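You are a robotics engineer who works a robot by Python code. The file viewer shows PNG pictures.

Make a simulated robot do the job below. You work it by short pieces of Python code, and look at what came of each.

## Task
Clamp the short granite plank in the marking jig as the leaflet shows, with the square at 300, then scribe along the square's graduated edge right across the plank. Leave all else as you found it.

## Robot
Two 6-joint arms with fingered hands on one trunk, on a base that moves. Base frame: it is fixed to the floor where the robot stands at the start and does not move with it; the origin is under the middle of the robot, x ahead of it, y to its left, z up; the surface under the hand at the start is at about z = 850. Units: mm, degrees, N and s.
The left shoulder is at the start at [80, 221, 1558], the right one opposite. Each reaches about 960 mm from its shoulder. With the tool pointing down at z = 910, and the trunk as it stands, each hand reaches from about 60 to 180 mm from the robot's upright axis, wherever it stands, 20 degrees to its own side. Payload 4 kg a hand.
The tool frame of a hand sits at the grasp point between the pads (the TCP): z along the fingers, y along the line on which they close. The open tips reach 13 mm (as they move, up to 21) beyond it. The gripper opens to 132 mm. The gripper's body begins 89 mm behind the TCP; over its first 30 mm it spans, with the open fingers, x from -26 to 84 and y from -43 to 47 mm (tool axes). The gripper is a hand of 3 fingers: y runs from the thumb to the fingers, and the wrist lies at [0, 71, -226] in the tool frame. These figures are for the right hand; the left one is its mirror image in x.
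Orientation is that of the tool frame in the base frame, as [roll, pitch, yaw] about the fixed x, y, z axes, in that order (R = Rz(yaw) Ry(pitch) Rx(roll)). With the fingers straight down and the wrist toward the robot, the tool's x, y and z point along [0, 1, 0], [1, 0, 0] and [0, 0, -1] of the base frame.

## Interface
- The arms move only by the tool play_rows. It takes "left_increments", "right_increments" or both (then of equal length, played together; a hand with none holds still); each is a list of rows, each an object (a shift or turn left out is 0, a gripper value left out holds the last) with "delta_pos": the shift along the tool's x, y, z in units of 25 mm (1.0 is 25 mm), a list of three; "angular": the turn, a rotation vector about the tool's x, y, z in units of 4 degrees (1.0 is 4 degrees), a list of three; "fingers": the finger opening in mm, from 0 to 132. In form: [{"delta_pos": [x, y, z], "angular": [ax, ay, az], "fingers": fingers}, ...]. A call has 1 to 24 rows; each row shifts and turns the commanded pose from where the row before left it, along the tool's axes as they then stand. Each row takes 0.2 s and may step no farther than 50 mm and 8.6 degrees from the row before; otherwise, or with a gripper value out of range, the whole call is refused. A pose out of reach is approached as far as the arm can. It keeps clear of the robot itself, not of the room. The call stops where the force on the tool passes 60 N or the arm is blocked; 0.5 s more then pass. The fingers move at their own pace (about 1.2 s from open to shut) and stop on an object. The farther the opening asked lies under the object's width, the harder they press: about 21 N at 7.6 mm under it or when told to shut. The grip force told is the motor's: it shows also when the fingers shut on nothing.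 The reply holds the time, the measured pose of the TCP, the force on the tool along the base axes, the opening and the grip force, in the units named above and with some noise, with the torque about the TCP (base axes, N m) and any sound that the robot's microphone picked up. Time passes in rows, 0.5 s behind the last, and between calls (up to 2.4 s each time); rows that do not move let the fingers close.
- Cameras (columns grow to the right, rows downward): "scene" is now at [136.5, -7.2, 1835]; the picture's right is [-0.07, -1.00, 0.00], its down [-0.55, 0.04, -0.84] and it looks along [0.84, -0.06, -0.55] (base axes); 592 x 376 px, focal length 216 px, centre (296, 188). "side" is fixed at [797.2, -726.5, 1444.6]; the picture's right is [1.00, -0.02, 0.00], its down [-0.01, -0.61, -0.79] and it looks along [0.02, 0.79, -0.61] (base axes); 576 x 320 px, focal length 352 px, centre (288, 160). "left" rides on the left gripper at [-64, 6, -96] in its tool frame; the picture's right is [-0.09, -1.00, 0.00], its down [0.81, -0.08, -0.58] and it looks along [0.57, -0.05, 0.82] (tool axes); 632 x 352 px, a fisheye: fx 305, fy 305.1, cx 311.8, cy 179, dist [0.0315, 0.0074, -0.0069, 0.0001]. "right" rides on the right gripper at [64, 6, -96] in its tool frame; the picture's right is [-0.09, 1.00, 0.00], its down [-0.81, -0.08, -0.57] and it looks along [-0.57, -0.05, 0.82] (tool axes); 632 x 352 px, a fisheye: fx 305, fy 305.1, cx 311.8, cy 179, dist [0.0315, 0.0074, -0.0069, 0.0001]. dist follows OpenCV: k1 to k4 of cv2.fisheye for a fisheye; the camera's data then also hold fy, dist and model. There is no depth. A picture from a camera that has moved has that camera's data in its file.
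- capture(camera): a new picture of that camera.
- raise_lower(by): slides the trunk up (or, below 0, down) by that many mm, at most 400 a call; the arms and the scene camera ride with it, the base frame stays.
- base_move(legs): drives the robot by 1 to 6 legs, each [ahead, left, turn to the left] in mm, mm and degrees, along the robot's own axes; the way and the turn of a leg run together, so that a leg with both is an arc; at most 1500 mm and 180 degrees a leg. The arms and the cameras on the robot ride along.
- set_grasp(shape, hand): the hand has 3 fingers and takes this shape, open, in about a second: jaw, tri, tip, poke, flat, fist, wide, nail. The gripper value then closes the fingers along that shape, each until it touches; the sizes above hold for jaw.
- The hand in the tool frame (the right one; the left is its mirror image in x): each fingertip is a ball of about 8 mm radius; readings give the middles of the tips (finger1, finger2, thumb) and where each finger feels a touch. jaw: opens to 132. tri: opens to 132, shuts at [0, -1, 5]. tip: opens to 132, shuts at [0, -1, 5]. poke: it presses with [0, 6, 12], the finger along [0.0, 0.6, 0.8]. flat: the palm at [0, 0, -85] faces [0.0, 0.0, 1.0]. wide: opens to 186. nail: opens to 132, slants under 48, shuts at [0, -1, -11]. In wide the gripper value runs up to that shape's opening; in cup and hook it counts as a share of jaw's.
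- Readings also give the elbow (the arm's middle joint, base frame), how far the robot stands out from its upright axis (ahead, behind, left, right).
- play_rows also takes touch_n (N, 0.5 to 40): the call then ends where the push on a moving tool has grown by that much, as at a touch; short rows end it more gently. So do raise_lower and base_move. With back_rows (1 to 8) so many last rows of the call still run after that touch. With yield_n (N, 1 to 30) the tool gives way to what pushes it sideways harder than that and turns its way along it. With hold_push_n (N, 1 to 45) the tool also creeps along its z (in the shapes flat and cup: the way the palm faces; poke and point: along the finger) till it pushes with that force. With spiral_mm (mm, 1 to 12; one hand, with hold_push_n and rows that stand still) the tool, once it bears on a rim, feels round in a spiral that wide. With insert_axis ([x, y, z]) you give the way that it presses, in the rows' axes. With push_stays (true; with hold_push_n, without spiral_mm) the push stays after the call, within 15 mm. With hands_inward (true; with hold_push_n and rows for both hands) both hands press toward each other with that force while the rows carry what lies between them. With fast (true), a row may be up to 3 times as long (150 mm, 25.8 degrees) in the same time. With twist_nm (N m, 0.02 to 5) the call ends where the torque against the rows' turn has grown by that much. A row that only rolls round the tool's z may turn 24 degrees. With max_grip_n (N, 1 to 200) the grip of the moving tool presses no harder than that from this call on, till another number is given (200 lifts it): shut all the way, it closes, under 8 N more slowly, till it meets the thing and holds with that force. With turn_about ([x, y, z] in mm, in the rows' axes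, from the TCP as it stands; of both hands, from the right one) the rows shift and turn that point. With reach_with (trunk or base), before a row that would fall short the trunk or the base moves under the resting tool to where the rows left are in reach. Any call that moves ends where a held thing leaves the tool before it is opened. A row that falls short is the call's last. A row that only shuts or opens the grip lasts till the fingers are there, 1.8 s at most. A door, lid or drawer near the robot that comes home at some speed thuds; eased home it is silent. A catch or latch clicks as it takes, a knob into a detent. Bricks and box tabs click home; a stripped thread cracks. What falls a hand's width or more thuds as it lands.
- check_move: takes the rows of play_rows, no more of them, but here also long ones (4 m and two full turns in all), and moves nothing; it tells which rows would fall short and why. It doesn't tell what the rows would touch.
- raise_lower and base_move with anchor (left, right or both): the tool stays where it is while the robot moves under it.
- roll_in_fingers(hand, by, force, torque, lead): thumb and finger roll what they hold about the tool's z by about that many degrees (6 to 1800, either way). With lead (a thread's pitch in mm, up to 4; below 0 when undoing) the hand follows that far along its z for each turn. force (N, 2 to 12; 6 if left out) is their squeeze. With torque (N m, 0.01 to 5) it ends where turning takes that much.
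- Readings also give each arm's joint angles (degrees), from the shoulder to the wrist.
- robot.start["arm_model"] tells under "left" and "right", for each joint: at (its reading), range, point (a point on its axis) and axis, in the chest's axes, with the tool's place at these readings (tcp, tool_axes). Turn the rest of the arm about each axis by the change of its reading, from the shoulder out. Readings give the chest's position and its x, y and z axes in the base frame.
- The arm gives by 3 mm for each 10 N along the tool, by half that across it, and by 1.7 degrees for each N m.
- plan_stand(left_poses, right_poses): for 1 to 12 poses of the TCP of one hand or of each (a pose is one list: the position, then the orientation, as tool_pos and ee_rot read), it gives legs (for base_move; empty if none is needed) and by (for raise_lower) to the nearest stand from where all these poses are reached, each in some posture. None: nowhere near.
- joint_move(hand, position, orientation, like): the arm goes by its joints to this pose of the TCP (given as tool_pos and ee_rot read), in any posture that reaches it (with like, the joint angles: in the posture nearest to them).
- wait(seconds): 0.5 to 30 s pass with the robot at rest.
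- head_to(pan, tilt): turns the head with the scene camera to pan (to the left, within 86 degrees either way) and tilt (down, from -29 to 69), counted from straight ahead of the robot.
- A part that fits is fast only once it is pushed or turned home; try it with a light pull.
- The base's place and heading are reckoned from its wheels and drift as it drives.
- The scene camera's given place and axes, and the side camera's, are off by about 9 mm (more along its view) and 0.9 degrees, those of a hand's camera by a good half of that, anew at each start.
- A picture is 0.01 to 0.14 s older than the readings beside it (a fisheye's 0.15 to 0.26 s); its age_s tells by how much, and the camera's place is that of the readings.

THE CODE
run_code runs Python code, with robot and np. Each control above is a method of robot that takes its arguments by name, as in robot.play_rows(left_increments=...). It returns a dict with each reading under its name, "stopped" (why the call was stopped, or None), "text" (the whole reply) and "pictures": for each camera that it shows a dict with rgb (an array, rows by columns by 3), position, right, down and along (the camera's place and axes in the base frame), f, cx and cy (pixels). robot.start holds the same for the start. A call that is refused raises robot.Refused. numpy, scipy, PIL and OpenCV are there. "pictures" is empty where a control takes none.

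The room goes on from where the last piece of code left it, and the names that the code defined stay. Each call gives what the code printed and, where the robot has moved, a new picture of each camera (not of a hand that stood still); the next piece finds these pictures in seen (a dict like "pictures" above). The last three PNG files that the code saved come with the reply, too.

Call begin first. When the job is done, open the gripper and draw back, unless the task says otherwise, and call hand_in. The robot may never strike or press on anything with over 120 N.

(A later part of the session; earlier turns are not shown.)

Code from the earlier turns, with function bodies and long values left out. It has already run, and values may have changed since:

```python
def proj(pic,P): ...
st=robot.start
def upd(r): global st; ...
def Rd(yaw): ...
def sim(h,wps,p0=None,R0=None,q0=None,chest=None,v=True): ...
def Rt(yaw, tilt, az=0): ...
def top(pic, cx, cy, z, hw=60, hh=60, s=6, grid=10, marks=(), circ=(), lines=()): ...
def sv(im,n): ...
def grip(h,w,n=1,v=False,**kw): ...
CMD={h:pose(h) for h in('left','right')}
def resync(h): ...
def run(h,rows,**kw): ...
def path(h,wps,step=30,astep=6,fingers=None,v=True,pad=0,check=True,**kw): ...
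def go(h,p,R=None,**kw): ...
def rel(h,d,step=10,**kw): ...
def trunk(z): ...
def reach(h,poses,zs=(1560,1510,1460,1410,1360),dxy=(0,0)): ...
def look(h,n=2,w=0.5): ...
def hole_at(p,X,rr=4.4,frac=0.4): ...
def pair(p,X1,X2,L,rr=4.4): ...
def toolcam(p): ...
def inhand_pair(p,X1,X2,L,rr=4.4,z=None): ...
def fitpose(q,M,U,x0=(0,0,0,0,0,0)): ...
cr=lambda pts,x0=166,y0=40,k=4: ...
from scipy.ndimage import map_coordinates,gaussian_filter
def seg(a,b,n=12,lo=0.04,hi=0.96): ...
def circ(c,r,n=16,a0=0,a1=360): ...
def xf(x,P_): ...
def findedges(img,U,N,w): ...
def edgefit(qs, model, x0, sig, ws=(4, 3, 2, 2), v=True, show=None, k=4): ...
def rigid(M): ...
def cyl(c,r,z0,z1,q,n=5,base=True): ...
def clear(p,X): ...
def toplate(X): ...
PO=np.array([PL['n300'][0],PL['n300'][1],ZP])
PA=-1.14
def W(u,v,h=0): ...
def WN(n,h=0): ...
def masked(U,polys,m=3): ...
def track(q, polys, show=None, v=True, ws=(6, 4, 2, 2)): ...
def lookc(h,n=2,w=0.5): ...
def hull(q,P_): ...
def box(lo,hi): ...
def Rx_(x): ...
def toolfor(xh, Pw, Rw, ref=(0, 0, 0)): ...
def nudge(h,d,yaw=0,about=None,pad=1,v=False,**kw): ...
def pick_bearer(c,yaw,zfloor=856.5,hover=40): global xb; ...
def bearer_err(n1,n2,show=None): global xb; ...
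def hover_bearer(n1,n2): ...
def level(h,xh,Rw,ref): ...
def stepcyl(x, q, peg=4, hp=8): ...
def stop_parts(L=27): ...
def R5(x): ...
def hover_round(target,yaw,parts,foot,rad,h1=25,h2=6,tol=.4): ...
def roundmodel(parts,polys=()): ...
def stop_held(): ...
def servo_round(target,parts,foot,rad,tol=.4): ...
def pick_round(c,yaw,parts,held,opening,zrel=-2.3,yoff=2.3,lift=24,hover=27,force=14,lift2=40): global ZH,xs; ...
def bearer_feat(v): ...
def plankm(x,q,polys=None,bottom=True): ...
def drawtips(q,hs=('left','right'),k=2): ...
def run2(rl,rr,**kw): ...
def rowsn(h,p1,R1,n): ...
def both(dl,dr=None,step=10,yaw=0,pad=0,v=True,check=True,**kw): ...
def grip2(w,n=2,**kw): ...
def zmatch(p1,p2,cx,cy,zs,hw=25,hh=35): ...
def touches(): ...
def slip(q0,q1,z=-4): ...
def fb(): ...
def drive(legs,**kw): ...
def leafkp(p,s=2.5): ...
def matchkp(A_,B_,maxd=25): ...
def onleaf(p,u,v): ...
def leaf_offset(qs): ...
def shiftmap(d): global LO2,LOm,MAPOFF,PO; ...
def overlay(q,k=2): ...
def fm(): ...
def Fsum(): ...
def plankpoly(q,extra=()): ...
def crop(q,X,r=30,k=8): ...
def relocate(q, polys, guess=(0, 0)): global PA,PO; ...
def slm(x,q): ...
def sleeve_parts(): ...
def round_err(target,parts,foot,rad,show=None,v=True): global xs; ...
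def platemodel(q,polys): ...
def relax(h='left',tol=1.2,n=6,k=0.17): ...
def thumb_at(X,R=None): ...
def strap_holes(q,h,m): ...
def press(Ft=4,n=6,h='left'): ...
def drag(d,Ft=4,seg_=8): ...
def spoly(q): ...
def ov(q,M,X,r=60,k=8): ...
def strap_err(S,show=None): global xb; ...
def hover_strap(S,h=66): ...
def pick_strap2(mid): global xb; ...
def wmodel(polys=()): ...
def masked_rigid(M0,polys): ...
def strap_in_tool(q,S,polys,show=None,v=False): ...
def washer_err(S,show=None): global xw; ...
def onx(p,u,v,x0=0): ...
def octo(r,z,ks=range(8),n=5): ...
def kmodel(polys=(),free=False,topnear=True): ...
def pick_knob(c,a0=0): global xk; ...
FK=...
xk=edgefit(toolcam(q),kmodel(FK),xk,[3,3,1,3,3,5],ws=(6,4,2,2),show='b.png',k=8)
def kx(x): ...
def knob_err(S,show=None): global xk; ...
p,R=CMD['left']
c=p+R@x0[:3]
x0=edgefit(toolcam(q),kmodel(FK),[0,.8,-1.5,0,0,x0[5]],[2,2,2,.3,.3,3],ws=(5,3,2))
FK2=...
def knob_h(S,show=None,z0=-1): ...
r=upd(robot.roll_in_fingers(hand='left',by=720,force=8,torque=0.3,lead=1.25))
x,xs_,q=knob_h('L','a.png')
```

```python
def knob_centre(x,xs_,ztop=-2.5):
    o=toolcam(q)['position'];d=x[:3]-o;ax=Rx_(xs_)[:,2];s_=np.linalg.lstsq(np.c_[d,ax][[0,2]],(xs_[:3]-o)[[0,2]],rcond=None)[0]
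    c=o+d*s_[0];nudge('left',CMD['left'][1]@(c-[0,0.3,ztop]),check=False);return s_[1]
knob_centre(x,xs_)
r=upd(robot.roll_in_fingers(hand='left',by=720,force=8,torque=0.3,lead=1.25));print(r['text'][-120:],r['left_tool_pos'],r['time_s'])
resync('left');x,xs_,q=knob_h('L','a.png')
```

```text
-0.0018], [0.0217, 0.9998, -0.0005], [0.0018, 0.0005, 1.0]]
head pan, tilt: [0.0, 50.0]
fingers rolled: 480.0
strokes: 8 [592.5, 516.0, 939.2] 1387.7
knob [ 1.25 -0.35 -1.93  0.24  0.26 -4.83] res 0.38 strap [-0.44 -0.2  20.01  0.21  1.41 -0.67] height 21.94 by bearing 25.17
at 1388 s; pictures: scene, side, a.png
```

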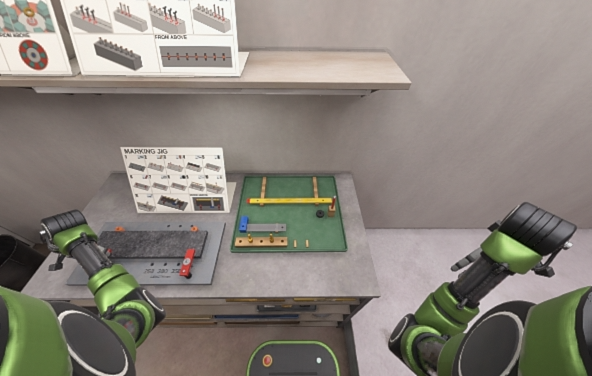

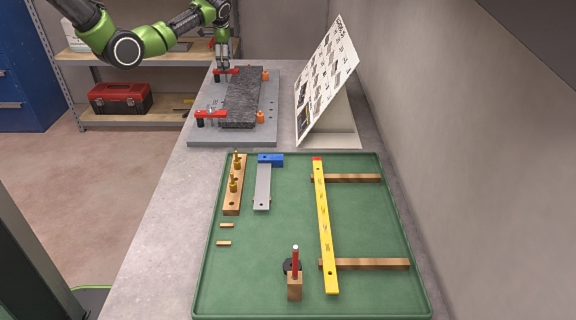

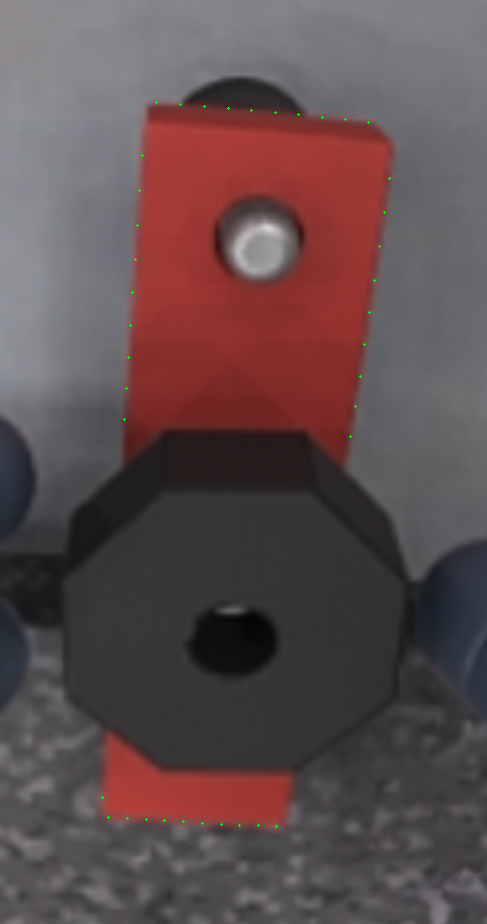

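```python
def tail(r):return r['text'][r['text'].find('head pan'):].split('\n',1)[1].replace('\n',' | ')
for i in range(3):
    p,R=CMD['left'];go('left',p,Rd(PA),v=False,check=False)
    knob_centre(x,xs_,-3)
    r=upd(robot.roll_in_fingers(hand='left',by=480,force=8,torque=0.15,lead=1.25));print(tail(r),r['stopped'],r['left_tool_pos'],r['left_ee_rot'],r['time_s'])
    resync('left');x,xs_,q=knob_h('L','a.png')
    if r['stopped'] or r['fingers rolled']<470:break
```

```text
fingers rolled: 265.0 | strokes: 7 | stopped: the twist at the wrist rose to the torque asked for the twist at the wrist rose to the torque asked for [592.0, 516.3, 940.0] [-179.8, 0.2, 23.5] 1446.3
knob [ 1.46 -1.17 -1.16 -0.01  0.22 18.69] res 0.30 strap [-1.92  1.87 14.49  2.86 -4.83 23.22] height 15.64 by bearing 18.59
at 1447 s; pictures: scene, left, side, a.png
```

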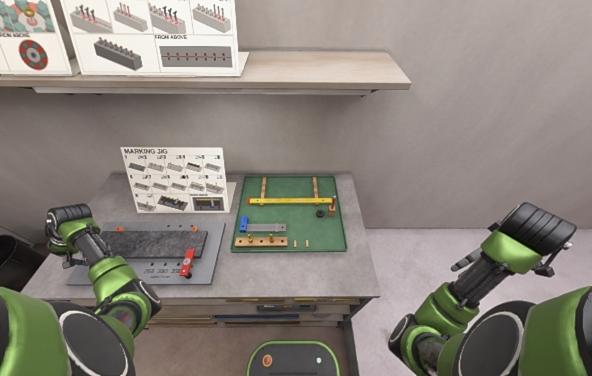

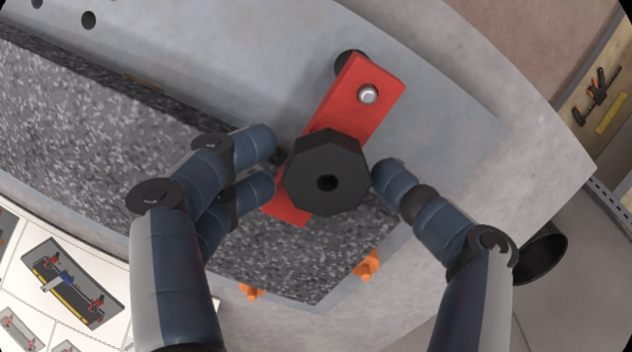

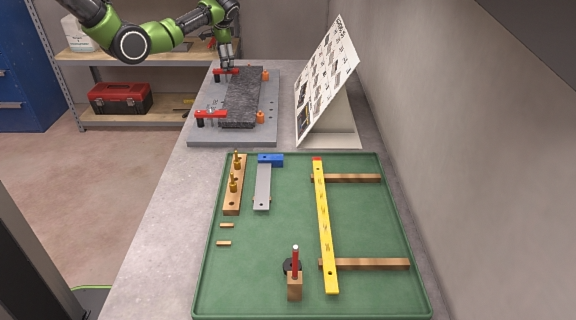

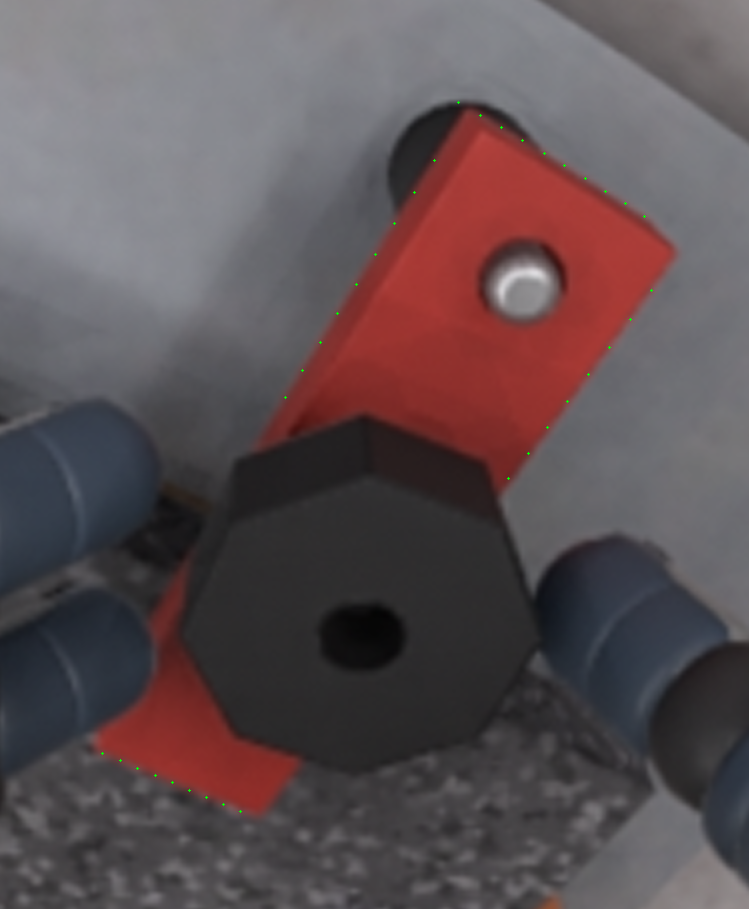

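```python
grip('left',70,3)
rel('left',[0,0,35],step=6,v=False)
c=WN('studL');d=np.array([np.cos(np.radians(45)),np.sin(np.radians(45)),0])
wps=[(c-105*d+[0,0,100],Rd(45)),(c-105*d+[0,0,40],Rt(45,15,45))]
sim('left',wps);path('left',wps,step=15,astep=5)
q=lookc('left',n=6);sv(crop(q,WN('studL',55),55,9),'a.png')
```

```text
[516.11 443.2  971.3 ] err 0.0 [  49.41   16.3     0.     96.9   -41.91 -105.61 -107.71]
[516.11 443.2  911.3 ] err 0.0 [ 49.87   5.33   0.    99.83 -39.11 -87.9  -92.85]
left: t=1452.7 pos=[516.4, 440.2, 909.0] rot=[-179.9, -14.7, 45.3] F=[0.3, 0.6, 0.0] T=[0.01, -0.01, -0.03] w=69.6 gf=0.0 q=[49.6, 5.3, 0.0, 99.1, -39.1, -87.8, -92.0] stop=None
at 1453 s; pictures: scene, left, side, a.png
```

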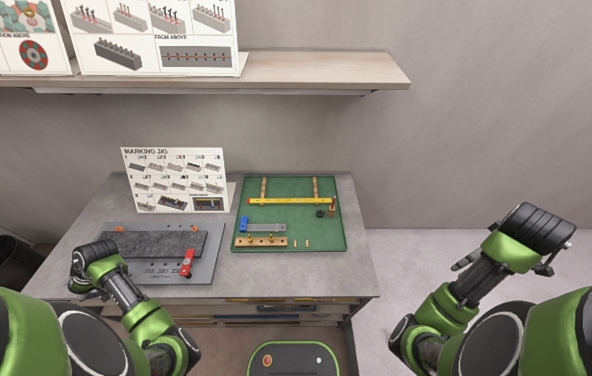

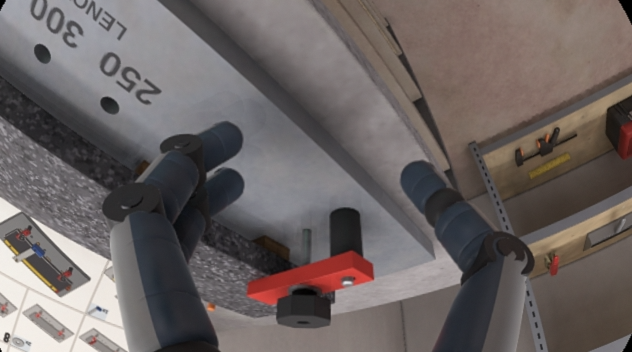

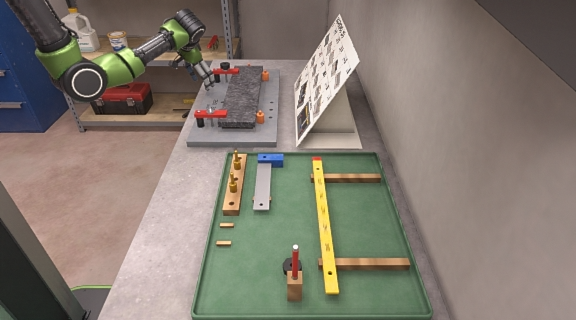

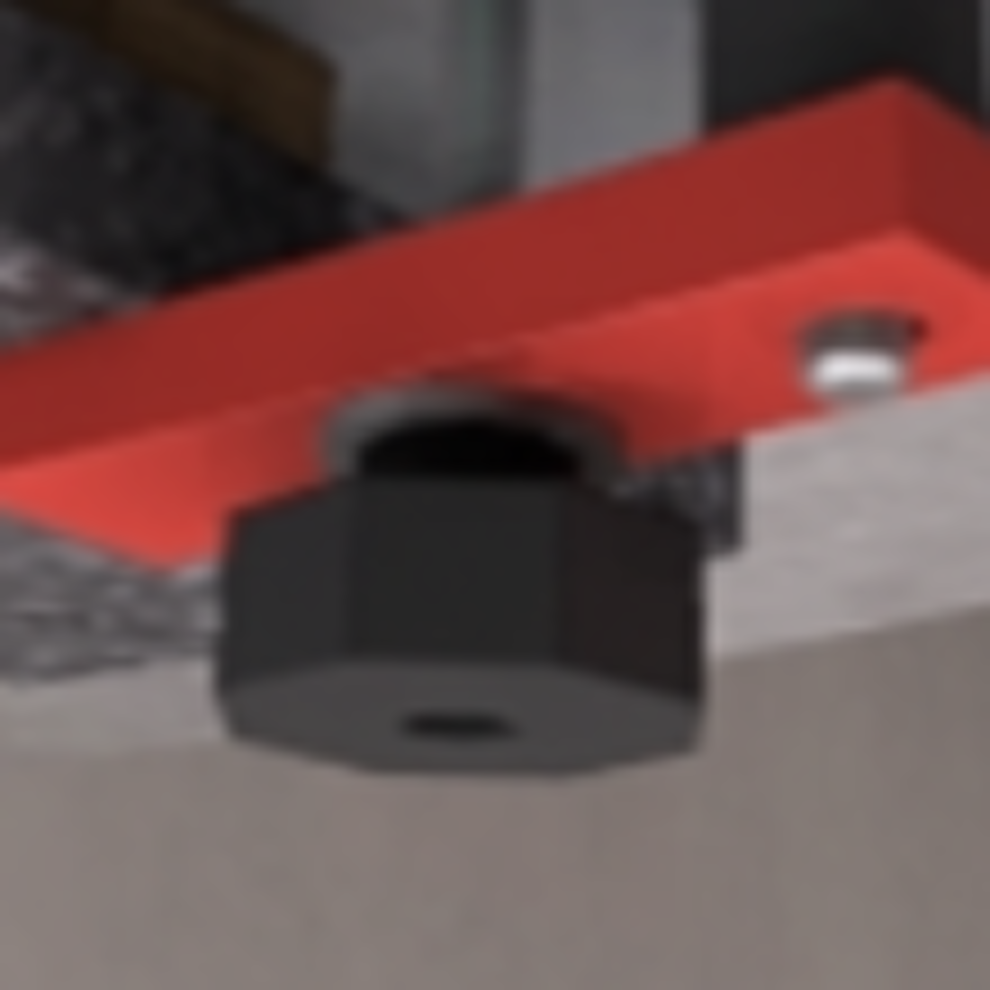

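```python
KR=18.8;KH=14.1
path('left',[(c-105*d+[0,0,110],Rd(45)),((560,300,985),Rd(10)),((680,0,990),Rd(-45)),((780,-220,1000),Rd(-90))],step=30,astep=6)
grip('left',50,2)
trunk(1390)
go('left',(812,-285,925),Rd(-90),step=12)
q=lookc('left',n=3);sv(top(q,830,-320,878.5,hw=70,hh=60,s=7),'a.png')
```

```text
left: t=1460.8 pos=[779.2, -218.8, 1001.0] rot=[180.0, 0.2, -89.8] F=[-1.1, -1.0, 0.4] T=[0.01, 0.0, 0.02] w=69.6 gf=0.0 q=[-28.5, 25.5, 0.0, 87.9, -19.2, -78.0, -152.2] stop=None
trunk [168.8, -179.1, 1390.6] None
left: t=1465.6 pos=[810.4, -285.4, 924.3] rot=[179.9, 0.1, -89.8] F=[0.5, 0.1, 0.1] T=[0.0, 0.02, -0.01] w=50.6 gf=0.0 q=[-32.6, 34.7, 0.0, 69.5, -22.3, -70.9, -145.1] stop=None
at 1466 s; pictures: scene, right, left, side, a.png
```

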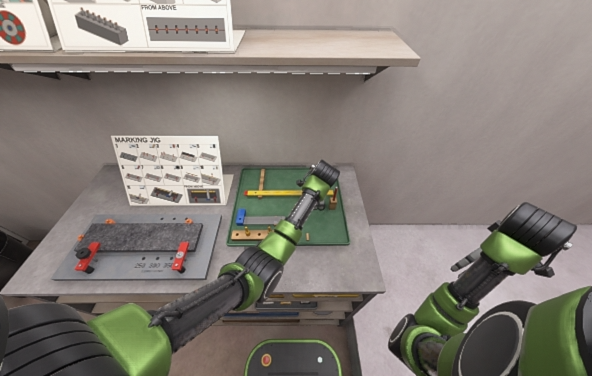

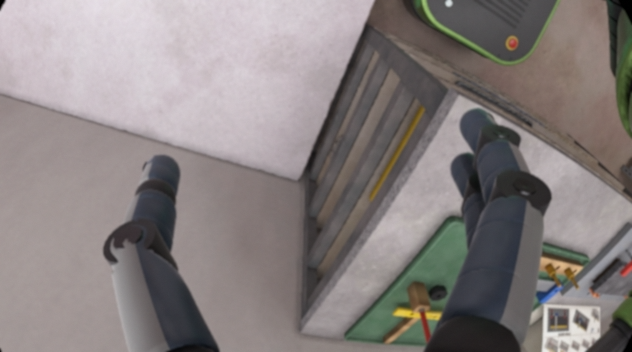

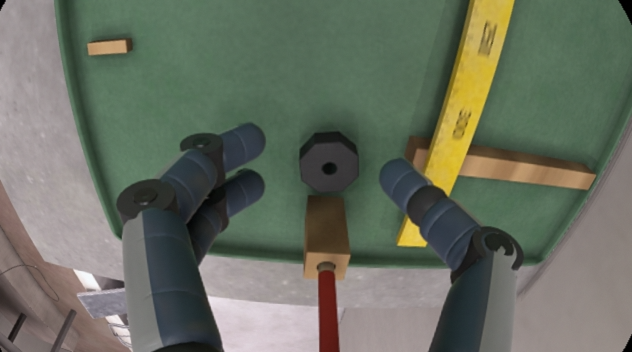

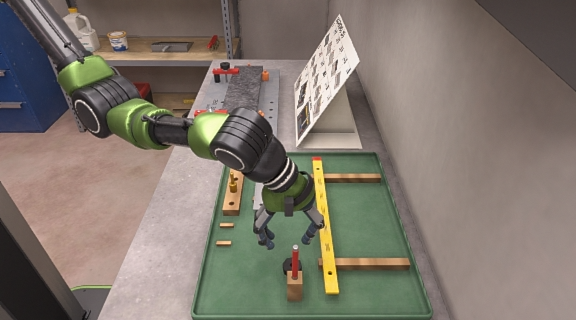

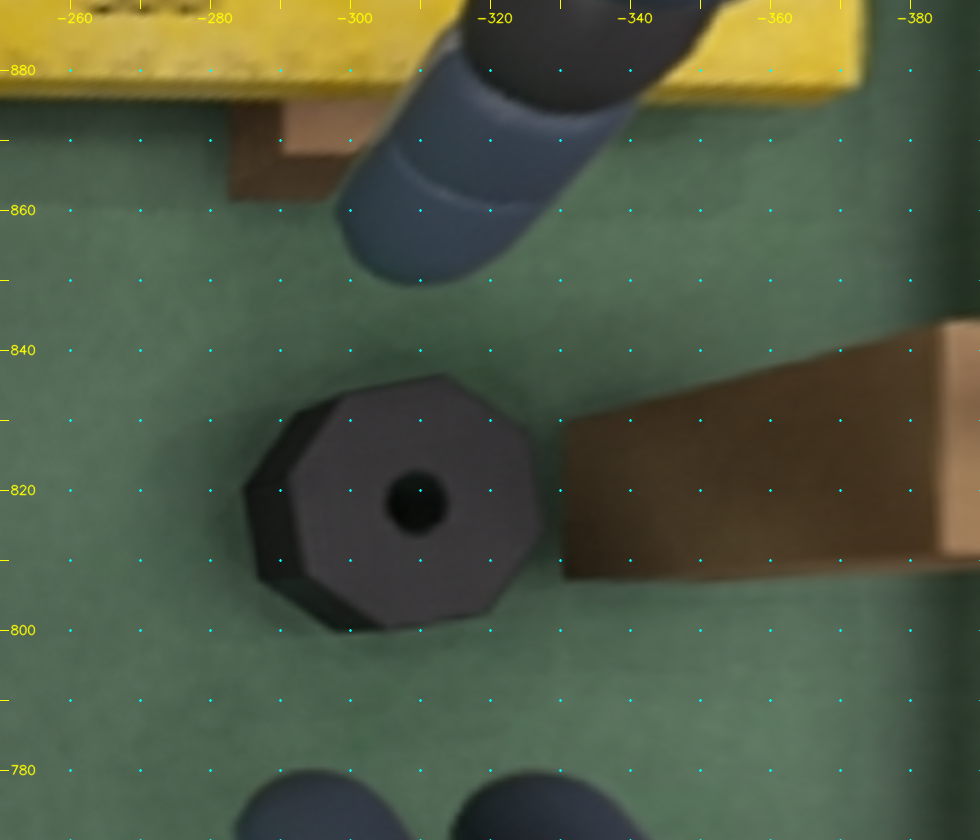

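```python
r=go('left',(818,-309,902),Rd(-78.5),step=4,astep=3,touch_n=3);assert not r['stopped']
def pick_knob(c,a0=0,zt=-2.5):
    global xk
    q=lookc('left');t=q['tR'].T@(np.r_[c[:2],878.5]-q['tp'])
    x=edgefit(toolcam(q),kmodel(),[*t,0,0,a0],[3,3,1,.1,.1,3],ws=(7,4,2,2))
    nudge('left',CMD['left'][1]@np.array([x[0],x[1],0]),-x[5])
    r=rel('left',[0,0,-(x[2]-zt)],step=2.5,touch_n=3,pad=1,v=False);assert not r['stopped']
    q=lookc('left');x=edgefit(toolcam(q),kmodel(),[0,0,zt,0,0,0],[3,3,1,.1,.1,3],ws=(7,4,2,2))
    if np.hypot(x[0],x[1])>.7 or abs(x[2]-zt)>.7:nudge('left',CMD['left'][1]@np.array([x[0],x[1],x[2]-zt])*.8)
    grip('left',0,3,v=True,max_grip_n=12);print(st.get('left_touch'))
    rel('left',[0,0,10],step=2.5,v=False);rel('left',[0,10,30],step=5,v=False)
    q=lookc('left',w=1.5,n=3)
    xk=edgefit(toolcam(q),kmodel(FK),[0,1.5,zt,0,0,0],[3,3,1,3,3,5],ws=(6,4,2,2),show='a.png',k=8)
pick_knob((818.2,-309.5))
```

```text
left: t=1468.4 pos=[816.2, -310.2, 901.6] rot=[-179.8, 0.2, -78.7] F=[-0.1, 0.3, -0.7] T=[-0.01, -0.01, 0.0] w=50.6 gf=0.0 q=[-35.1, 39.9, 0.0, 56.8, -30.5, -70.0, -128.7] stop=None
fit [ 0.19  0.27 23.72  0.02 -0.07 -0.06] n 69 med 0.38 sd [0.15 0.06 0.34 0.1  0.12 0.56]
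fit [ 0.59  0.26 -2.43  0.07 -0.08  1.02] n 68 med 0.28 sd [0.12 0.05 0.2  0.13 0.12 0.43]
left: t=1474.1 pos=[817.4, -310.0, 875.6] rot=[-179.8, 0.3, -78.9] F=[0.0, -0.1, 0.4] T=[0.02, 0.02, -0.01] w=30.0 gf=8.4 q=[-35.1, 40.1, 0.0, 52.1, -31.4, -66.1, -126.2] stop=None [[-11.9, 20.8, 4.6], [12.3, 23.0, 5.1], [-0.1, -22.8, 4.6]]
[[-6.0, 17.6, 5.5], [9.3, 18.7, 5.2], [0.4, -16.6, 4.3]]
fit [ 1.53  1.84 -2.03  2.21 -1.58 -1.54] n 64 med 0.19 sd [0.12 0.04 0.19 0.33 0.25 0.46]
at 1479 s; pictures: scene, left, side, a.png
```

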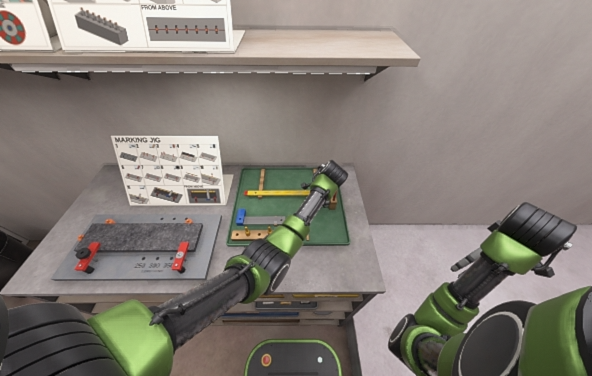

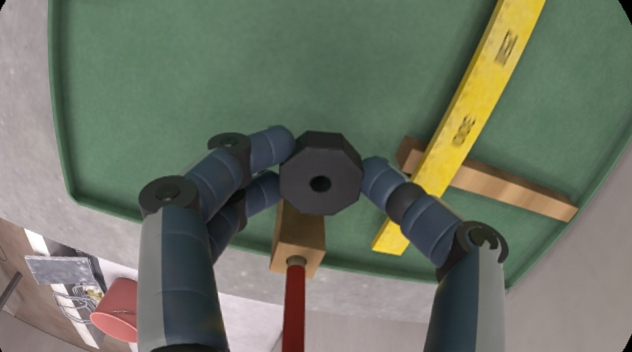

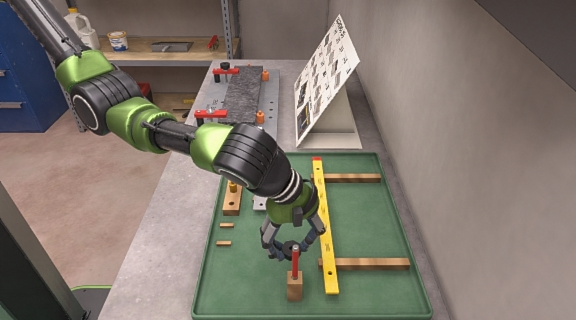

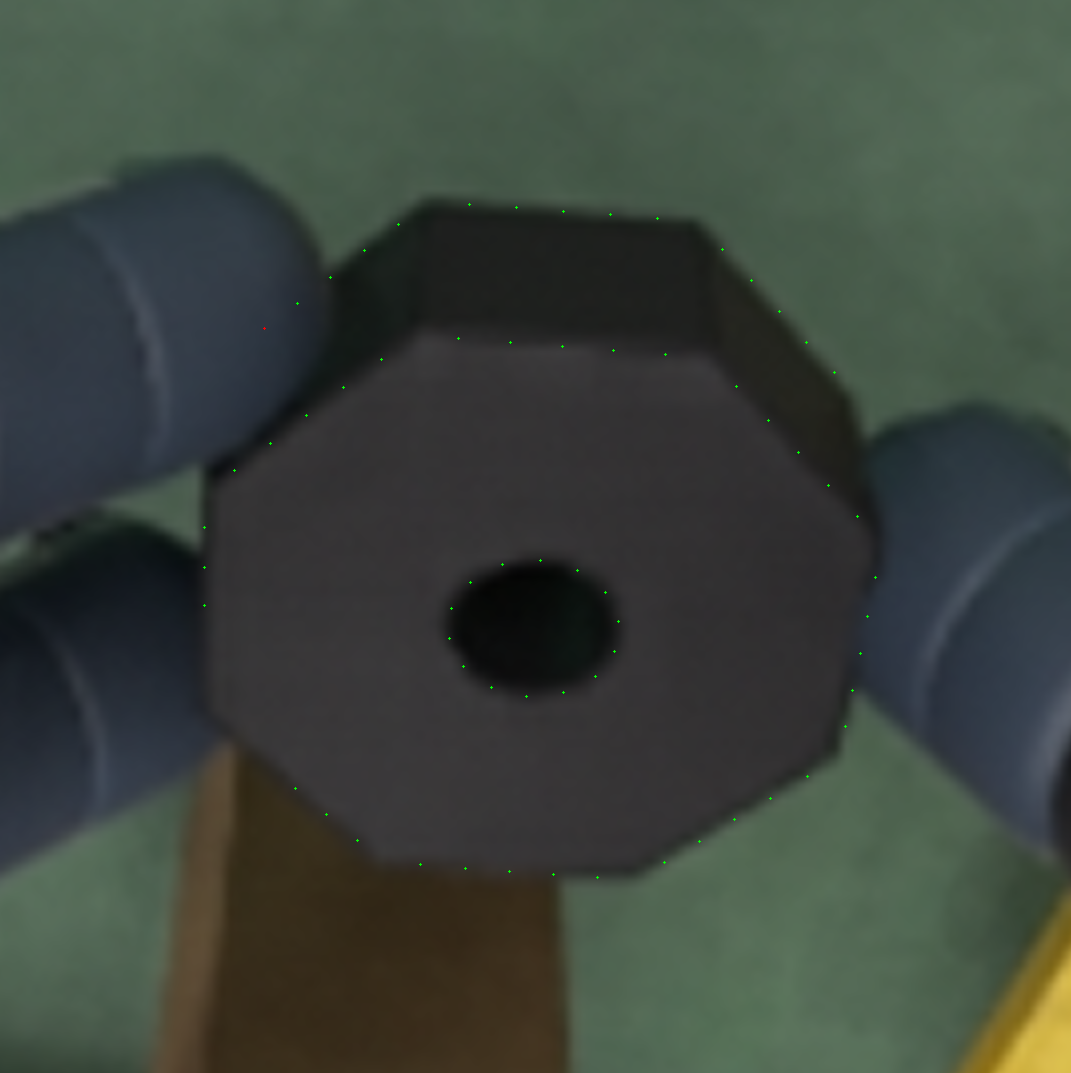

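```python
go('left',(800,-230,925),Rd(-75),step=10,v=False)
trunk(1450)
path('left',[((680,-50,985),Rd(-30)),((610,150,985),Rd(-8)),(WN('studR',63+20+20),Rd(PA))],step=28,astep=4)
FK[0]=np.array([(133,352),(133,192),(150,174),(180,172),(202,140),(225,131),(280,122),(295,133),(292,155),(277,168),(277,180),(287,203),(250,218),(240,245),(215,270),(232,352)],np.float32)
def knob_err(S,show=None):
    global xk
    q=lookc('left',n=2);tc=toolcam(q)
    xk=edgefit(tc,kmodel(FK),xk,[2,2,.5,1,1,3],ws=(4,3,2),v=False)
    kp=hull(tc,xf(kx(xk),np.vstack([circ([0,0,0],23)[:,:3],circ([0,0,15],20)[:,:3]])))
    xs_=strap_in_tool(q,S,FK+[kp],show)
    top_=xf(xs_,np.array([0,0,-15]));e=q['tR']@(xf(kx(xk),np.array([0,0,22]))-top_)
    ax=Rx_(xs_).T@Rx_(kx(xk))[:,2]
    print('xk',xk,'strap',xs_,'err',e,'tilt',np.degrees(ax[:2]));return e,q
e,q=knob_err('R')
level('left',kx(xk)*[1,1,1,.7,.7,1],Rd(PA),(0,0,22))
nudge('left',[-e[0],-e[1],4-e[2]])
for i in range(5):
    e,q=knob_err('R','b.png')
    if np.abs(e[:2]).max()<.4:break
    nudge('left',[-e[0]*.55,-e[1]*.55,0])
```

```text
trunk [169.0, -179.2, 1449.3] None
left: t=1487.5 pos=[584.8, 201.5, 975.8] rot=[-180.0, 0.0, -1.2] F=[0.0, -0.5, -0.5] T=[0.01, 0.0, -0.01] w=30.2 gf=11.5 q=[16.3, -2.0, 0.0, 120.6, -39.2, -102.0, -120.4] stop=None
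xk [ 1.4   1.75 -2.69  2.54 -1.09 -1.66] strap [ 0.29 -0.08 56.93 -0.   -0.01 -0.18] err [ 0.67 -0.87 22.65] tilt [-1.07 -2.55]
xk [ 1.36  1.77 -2.77  2.28 -0.91 -1.9 ] strap [ 0.11  0.61 36.87  1.8  -0.89 -0.24] err [0.64 0.26 2.68] tilt [-0.02 -0.48]
xk [ 1.33  1.78 -2.84  2.18 -0.96 -1.92] strap [ 0.13  0.62 36.91  1.8  -0.89 -0.21] err [0.56 0.23 2.79] tilt [-0.07 -0.38]
xk [ 1.31  1.79 -2.88  2.14 -0.98 -1.92] strap [ 0.13  0.62 36.9   1.8  -0.89 -0.22] err [0.53 0.2  2.81] tilt [-0.09 -0.35]
xk [ 1.31  1.79 -2.88  2.13 -0.99 -1.86] strap [ 0.12  0.62 36.94  1.8  -0.89 -0.21] err [0.54 0.2  2.85] tilt [-0.09 -0.33]
xk [ 1.32  1.78 -2.86  2.14 -0.95 -1.9 ] strap [ 0.12  0.61 36.95  1.8  -0.89 -0.22] err [0.56 0.2  2.85] tilt [-0.05 -0.34]
at 1495 s; pictures: scene, right, left, side, b.png
```

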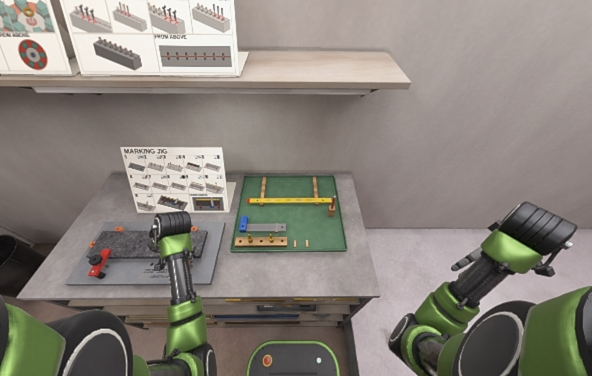

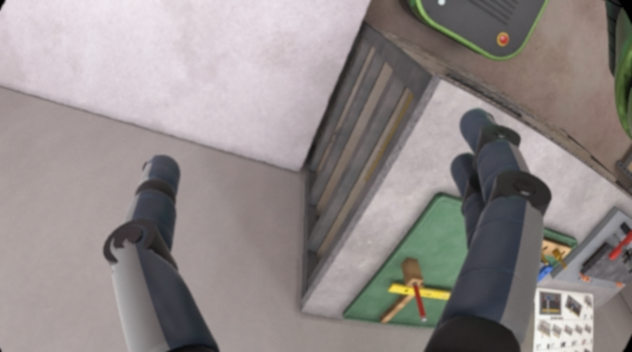

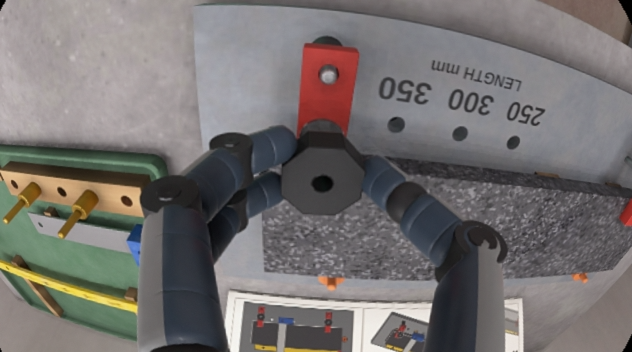

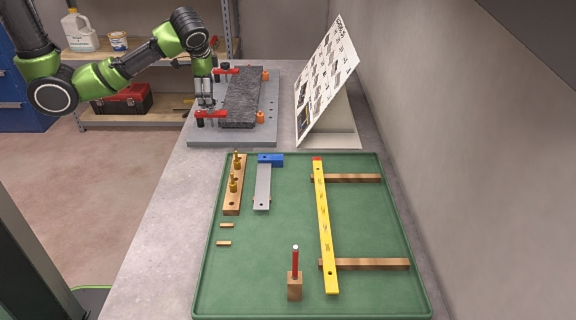

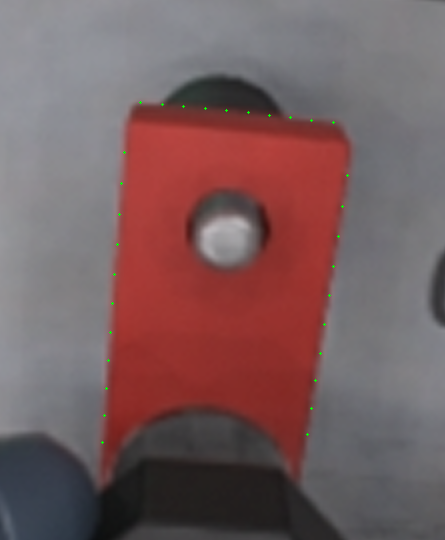

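```python
nudge('left',[0.7,0.3,-1.0])
for i in range(3):
    e,q=knob_err('R')
    if np.abs(e[:2]).max()<.65:break
    nudge('left',[-e[0]*.7,-e[1]*.7,0])
r=rel('left',[0,0,-14],step=.8,touch_n=3)
relax(tol=.8)
e,q=knob_err('R');print(st['left_mean force'])
```

```text
xk [ 1.26  1.15 -2.31  0.66 -0.61 -1.69] strap [ 0.18  0.49 36.75  1.8  -0.89 -0.2 ] err [0.58 0.12 2.08] tilt [0.28 1.14]
left: t=1498.2 pos=[584.2, 202.4, 951.0] rot=[178.2, -1.0, -1.2] F=[0.0, 1.3, -1.9] T=[0.0, -0.04, -0.04] w=28.5 gf=12.4 q=[17.7, -3.5, 0.0, 118.3, -36.3, -98.5, -118.2] stop=stopped in row 8 (left hand): the force on the tool changed by as much as was asked; the commanded pose now lies on the row's line, as far along as the tool got
relax [0.17, 0.07, 0.16] [584.4, 203.4, 953.5]
xk [ 1.31  2.   -2.75  1.59  0.47 -1.86] strap [ 0.82  0.43 33.3   1.81 -0.89 -0.2 ] err [ 0.44 -0.53 -0.91] tilt [1.37 0.22]
[-0.09, -0.24, -0.46]
at 1502 s; pictures: scene, left, side
```

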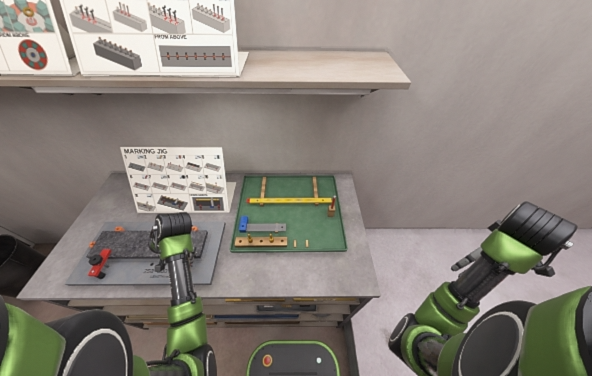

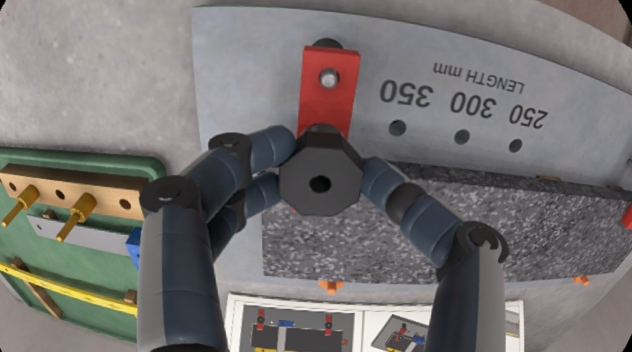

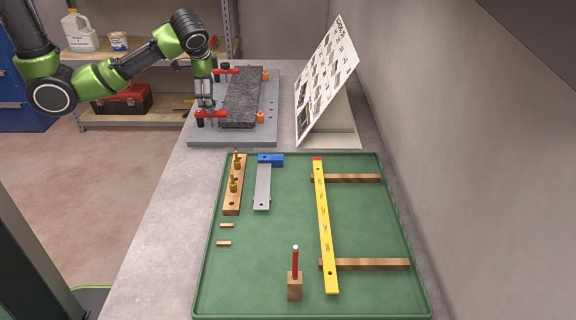

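```python
for i in range(3):
    r=rel('left',[0,0,-9],step=.7,touch_n=4)
    relax(tol=1.0)
    if st['left_tool_pos'][2]<947.5:break
e,q=knob_err('R');print(st['left_mean force'])
```

```text
left: t=1504.8 pos=[583.5, 202.8, 945.9] rot=[178.3, -0.8, -1.2] F=[0.8, -0.3, -2.1] T=[0.09, 0.06, -0.01] w=30.2 gf=11.7 q=[17.9, -3.7, 0.0, 117.5, -36.2, -97.6, -117.7] stop=stopped in row 11 (left hand): the force on the tool changed by as much as was asked; the commanded pose now lies on the row's line, as far along as the tool got
relax [0.88, 0.21, -1.6] [583.5, 202.8, 945.9]
xk [ 1.55  2.23 -2.61  2.83 -0.96 -2.13] strap [ 0.88  1.05 26.51  1.76 -0.8  -0.17] err [ 0.19  0.12 -7.84] tilt [-0.16 -1.07]
[0.64, 0.16, -1.52]
at 1506 s; pictures: scene, left, side
```

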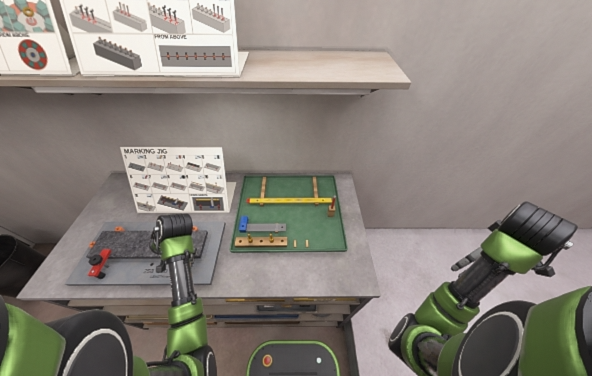

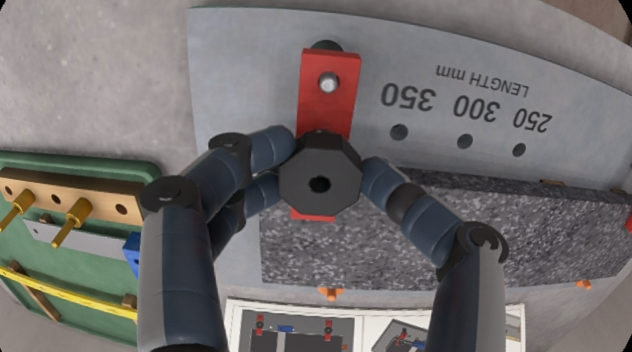

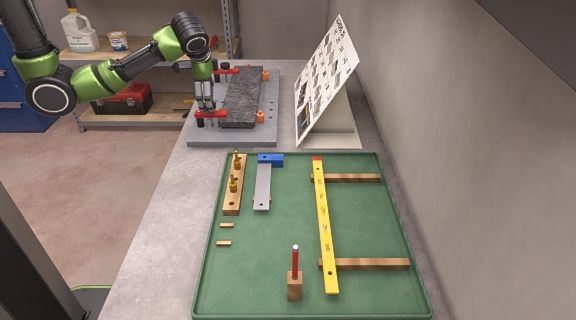

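```python
grip('left',42,3)
p,R=CMD['left'];go('left',p,Rd(PA),v=False,pad=1)
x,xs_,q=knob_h('R',z0=-2)
for i in range(4):
    p,R=CMD['left'];go('left',p,Rd(PA),v=False,check=False)
    knob_centre(x,xs_,-2)
    r=upd(robot.roll_in_fingers(hand='left',by=480,force=8,torque=0.15,lead=1.25));print(tail(r),r['left_tool_pos'],r['left_ee_rot'],r['time_s'])
    resync('left')
    if r['stopped'] or r['fingers rolled']<400:break
    x,xs_,q=knob_h('R','a.png',z0=-3)
```

```text
knob [ 1.81  1.41 -2.66  0.08 -0.2  -0.7 ] res 0.31 strap [ 1.59  1.15 26.47  0.05 -0.16 -0.18] height 29.13 by bearing 29.31
fingers rolled: 270.0 | strokes: 9 [586.5, 202.4, 945.1] [179.3, -0.8, -30.9] 1570.5
at 1571 s; pictures: scene, left, side
```

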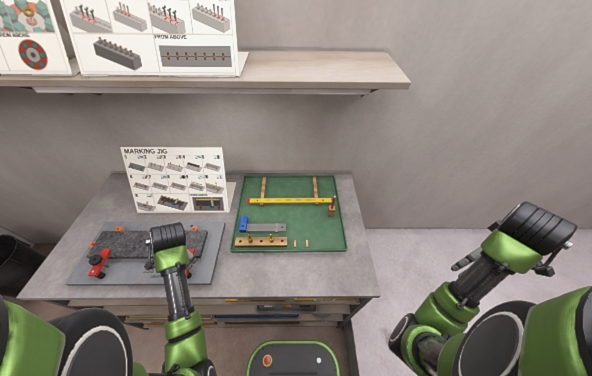

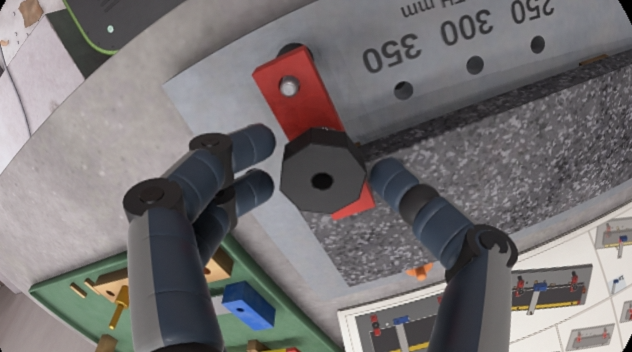

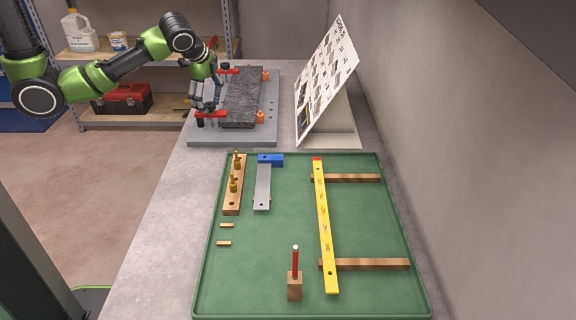

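```python
def knob_only(z0=-2,show=None):
    q=lookc('left',n=3);tc=toolcam(q);best=None
    for a in(-15,0,15):
        m=kmodel(FK2);x=edgefit(tc,m,[0,0,z0,0,0,a],[2,2,3,.1,.1,10],ws=(7,5,3,2),v=False)
        M=m(x,tc);U=proj(tc,M[:,:3]);T=proj(tc,M[:,:3]+.2*M[:,3:])-U;T/=np.linalg.norm(T,axis=1)[:,None]
        d,ok=findedges(gaussian_filter(q['rgb'].astype(np.float32),(.5,.5,0)),U,np.c_[T[:,1],-T[:,0]],3);s=np.mean(np.minimum(np.abs(d),1)[ok])
        if best is None or s<best[0]:best=(s,x)
    x=best[1];print('knob',x,'res %.2f'%best[0],'world',q['tp']+q['tR']@x[:3]);return x,q
for i in range(5):
    grip('left',46,2)
    p,R=CMD['left'];go('left',p,Rd(-44),v=False,astep=4,pad=1)
    x,q=knob_only()
    nudge('left',CMD['left'][1]@(x[:3]-[0,.3,-2]),check=False)
    r=upd(robot.roll_in_fingers(hand='left',by=480,force=8,torque=0.15,lead=1.25));print(tail(r),r['left_tool_pos'],r['left_ee_rot'],r['time_s'])
    resync('left')
    if r['stopped']:break
x,q=knob_only()
```

```text
knob [ -0.06   0.55  -1.85  -0.    -0.09 -10.16] res 0.29 world [585.68 202.09 947.25]
fingers rolled: 290.0 | strokes: 9 [588.5, 201.8, 944.5] [179.5, -0.4, -33.1] 1638.9
knob [-2.03  1.35 -4.41  0.05 -0.02 -2.85] res 0.27 world [586.21 202.17 948.62]
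fingers rolled: 290.0 | strokes: 9 [588.1, 202.4, 943.7] [179.8, -0.2, -33.3] 1708.5
knob [-1.79  1.42 -2.1   0.   -0.11  4.84] res 0.24 world [585.82 202.47 945.85]
fingers rolled: 290.0 | strokes: 9 [587.3, 201.4, 941.6] [179.1, 0.1, -32.9] 1777.2
knob [-1.25  1.07 -3.41  0.   -0.08 16.24] res 0.28 world [585.81 201.34 945.01]
fingers rolled: 270.0 | strokes: 8 [586.2, 200.6, 940.6] [179.7, -0.1, -33.2] 1842.6
knob [-1.    0.59 -3.52  0.05 -0.17  6.61] res 0.26 world [585.02 201.21 944.07]
fingers rolled: 46.0 | strokes: 3 | stopped: the twist at the wrist rose to the torque asked for [586.8, 201.3, 939.7] [179.9, 0.3, -38.2] 1872.3
knob [-0.77  0.26 -3.44  0.04 -0.06 -1.01] res 0.25 world [586.05 201.56 943.15]
at 1873 s; pictures: scene, left, side
```

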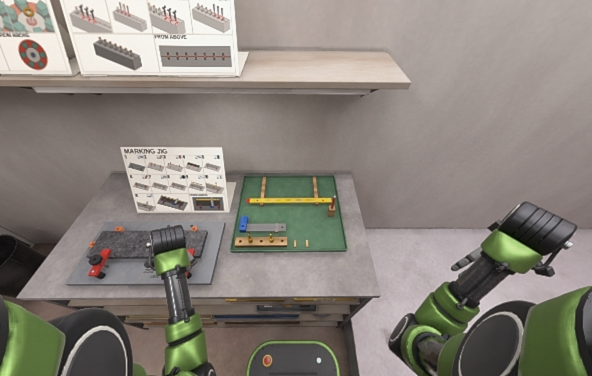

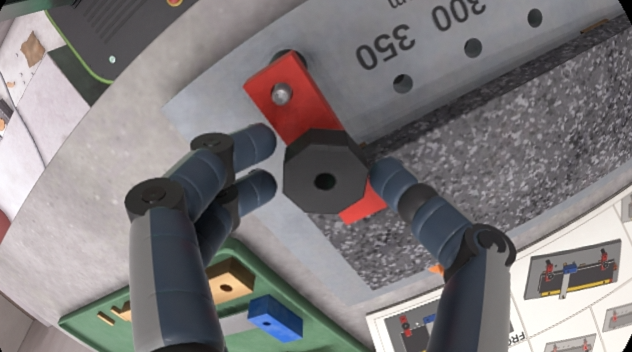

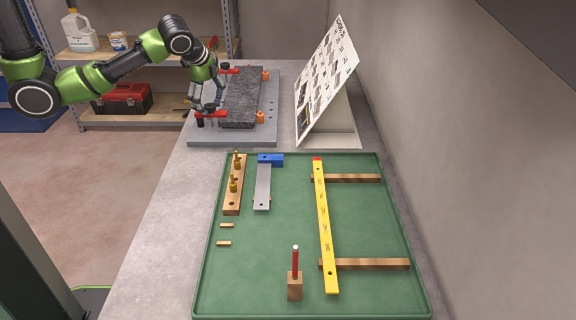

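```python
grip('left',80,3)
rel('left',[0,0,40],step=8,v=False)
def camat(C,R):return C-R@np.array([-64,6,-96.]),R
ims=[]
for C,yaw,T in((W(126,-78+55,180),-55,W(126,-78.3,30)),(W(126,233+45,180),-28,W(126,233,30)),(W(15,283,180),PA,W(69.7,283,30))):
    p,R=camat(C,Rd(yaw));sim('left',[(p,R)])
    go('left',p,R,step=30,astep=6,v=False)
    q=lookc('left',n=4);print(q['position']-C,proj(q,T));ims.append(top(q,T[0],T[1],PO[2]+27,hw=30,hh=30,s=8,grid=0))
sv(np.hstack(ims),'a.png')
```

```text
[761.82 230.23 955.3 ] err 0.0 [  19.31   16.39    0.     94.    -11.39  -72.09 -163.35]
[-11.84   3.18   9.26] [256.49  88.3 ]
[785.06 555.41 955.3 ] err 3.2 [  43.35   61.12    0.     15.32  -19.92  -39.74 -149.01]
[-12.8   -1.56   9.29] [243.75  45.94]
[678.95 592.03 955.3 ] err 0.1 [  49.61   46.02    0.     45.37  -28.37  -62.   -132.56]
[-10.34  -6.43  11.21] [313.1  110.14]
at 1885 s; pictures: scene, left, side, a.png
```

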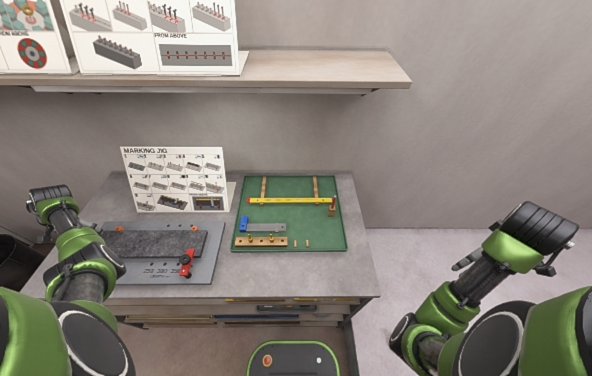

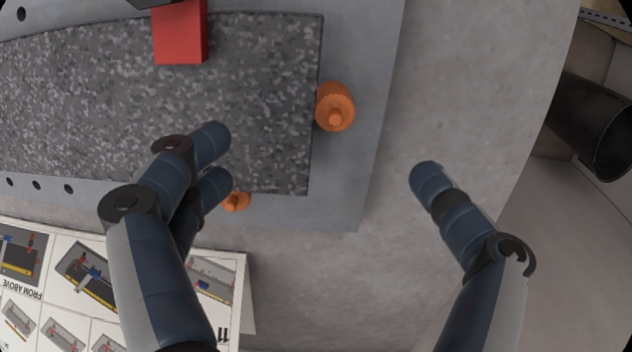

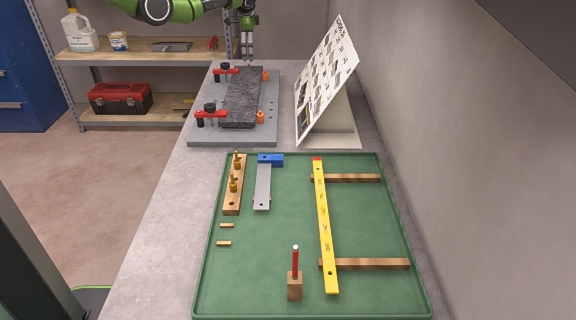

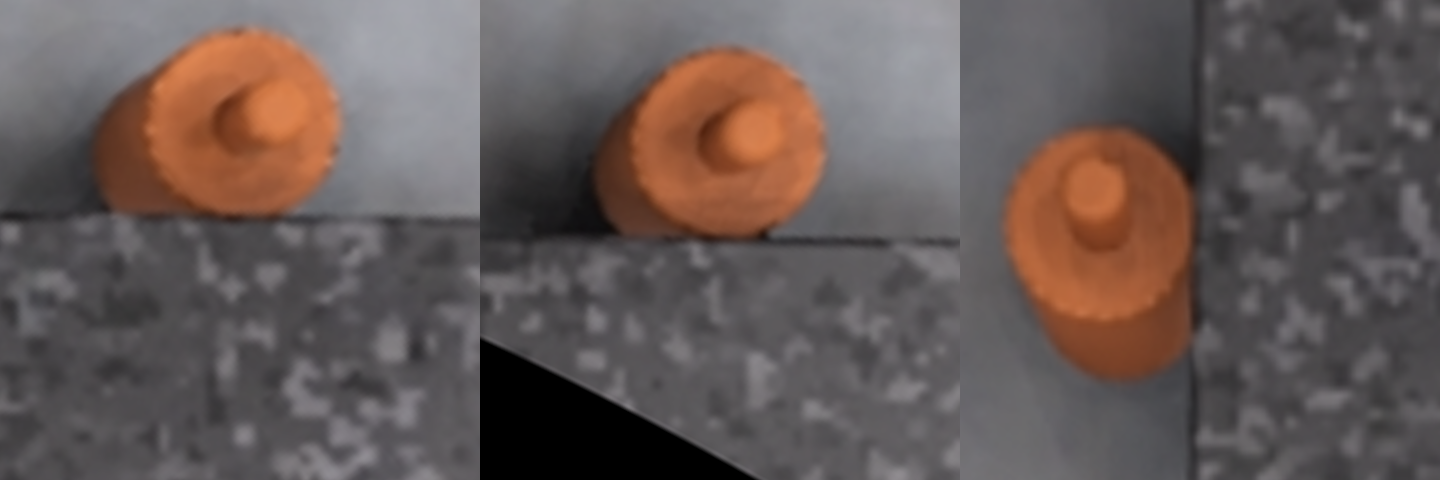

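```python
CT=toolcam(q)['position'];print(CT)
def camat(C,R):return C-R@CT,R
ims=[];Q3=[]
for C,yaw,T in((W(25,283,178),PA,W(69.7,283,30)),(W(126,233+45,178),-28,W(126,233,30)),(W(126,-78+50,178),-55,W(126,-78.3,30))):
    p,R=camat(C,Rd(yaw))
    if yaw==-28:
        R=Rt(yaw,-8,yaw);p,R=camat(C,R)
    go('left',CMD['left'][0]*[1,1,0]+[0,0,962],None,v=False)
    go('left',p+[0,0,15],R,step=30,astep=6,v=False);go('left',p,R,step=8,v=False)
    q=lookc('left',n=6);Q3.append(q);print(q['position']-C,proj(q,T));ims.append(top(q,T[0],T[1],PO[2]+27,hw=20,hh=20,s=12,grid=0))
sv(np.hstack(ims),'a.png')
```

```text
[ -73.19   12.47 -105.57]
[0.07 0.83 1.45] [301.86  80.56]
[782.61 564.04 949.57] err 21.5 [  41.44   53.64    0.     30.91  -23.14  -50.6  -153.08]
Traceback (most recent call last):
  File "code166", line 9, in <module>
    go('left',p+[0,0,15],R,step=30,astep=6,v=False);go('left',p,R,step=8,v=False)
    ~~^^^^^^^^^^^^^^^^^^^^^^^^^^^^^^^^^^^^^^^^^^^^^
  File "code33", line 30, in go
    def go(h,p,R=None,**kw): return path(h,[(p,R)],**kw)
                                    ~~~~^^^^^^^^^^^^^^^^
  File "code33", line 21, in path
    if e>4: sim(h,wps);raise Exception('not in reach')
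                       ^^^^^^^^^^^^^^^^^^^^^^^^^^^^^^^
Exception: not in reach
at 1888 s; pictures: scene, left, side
```

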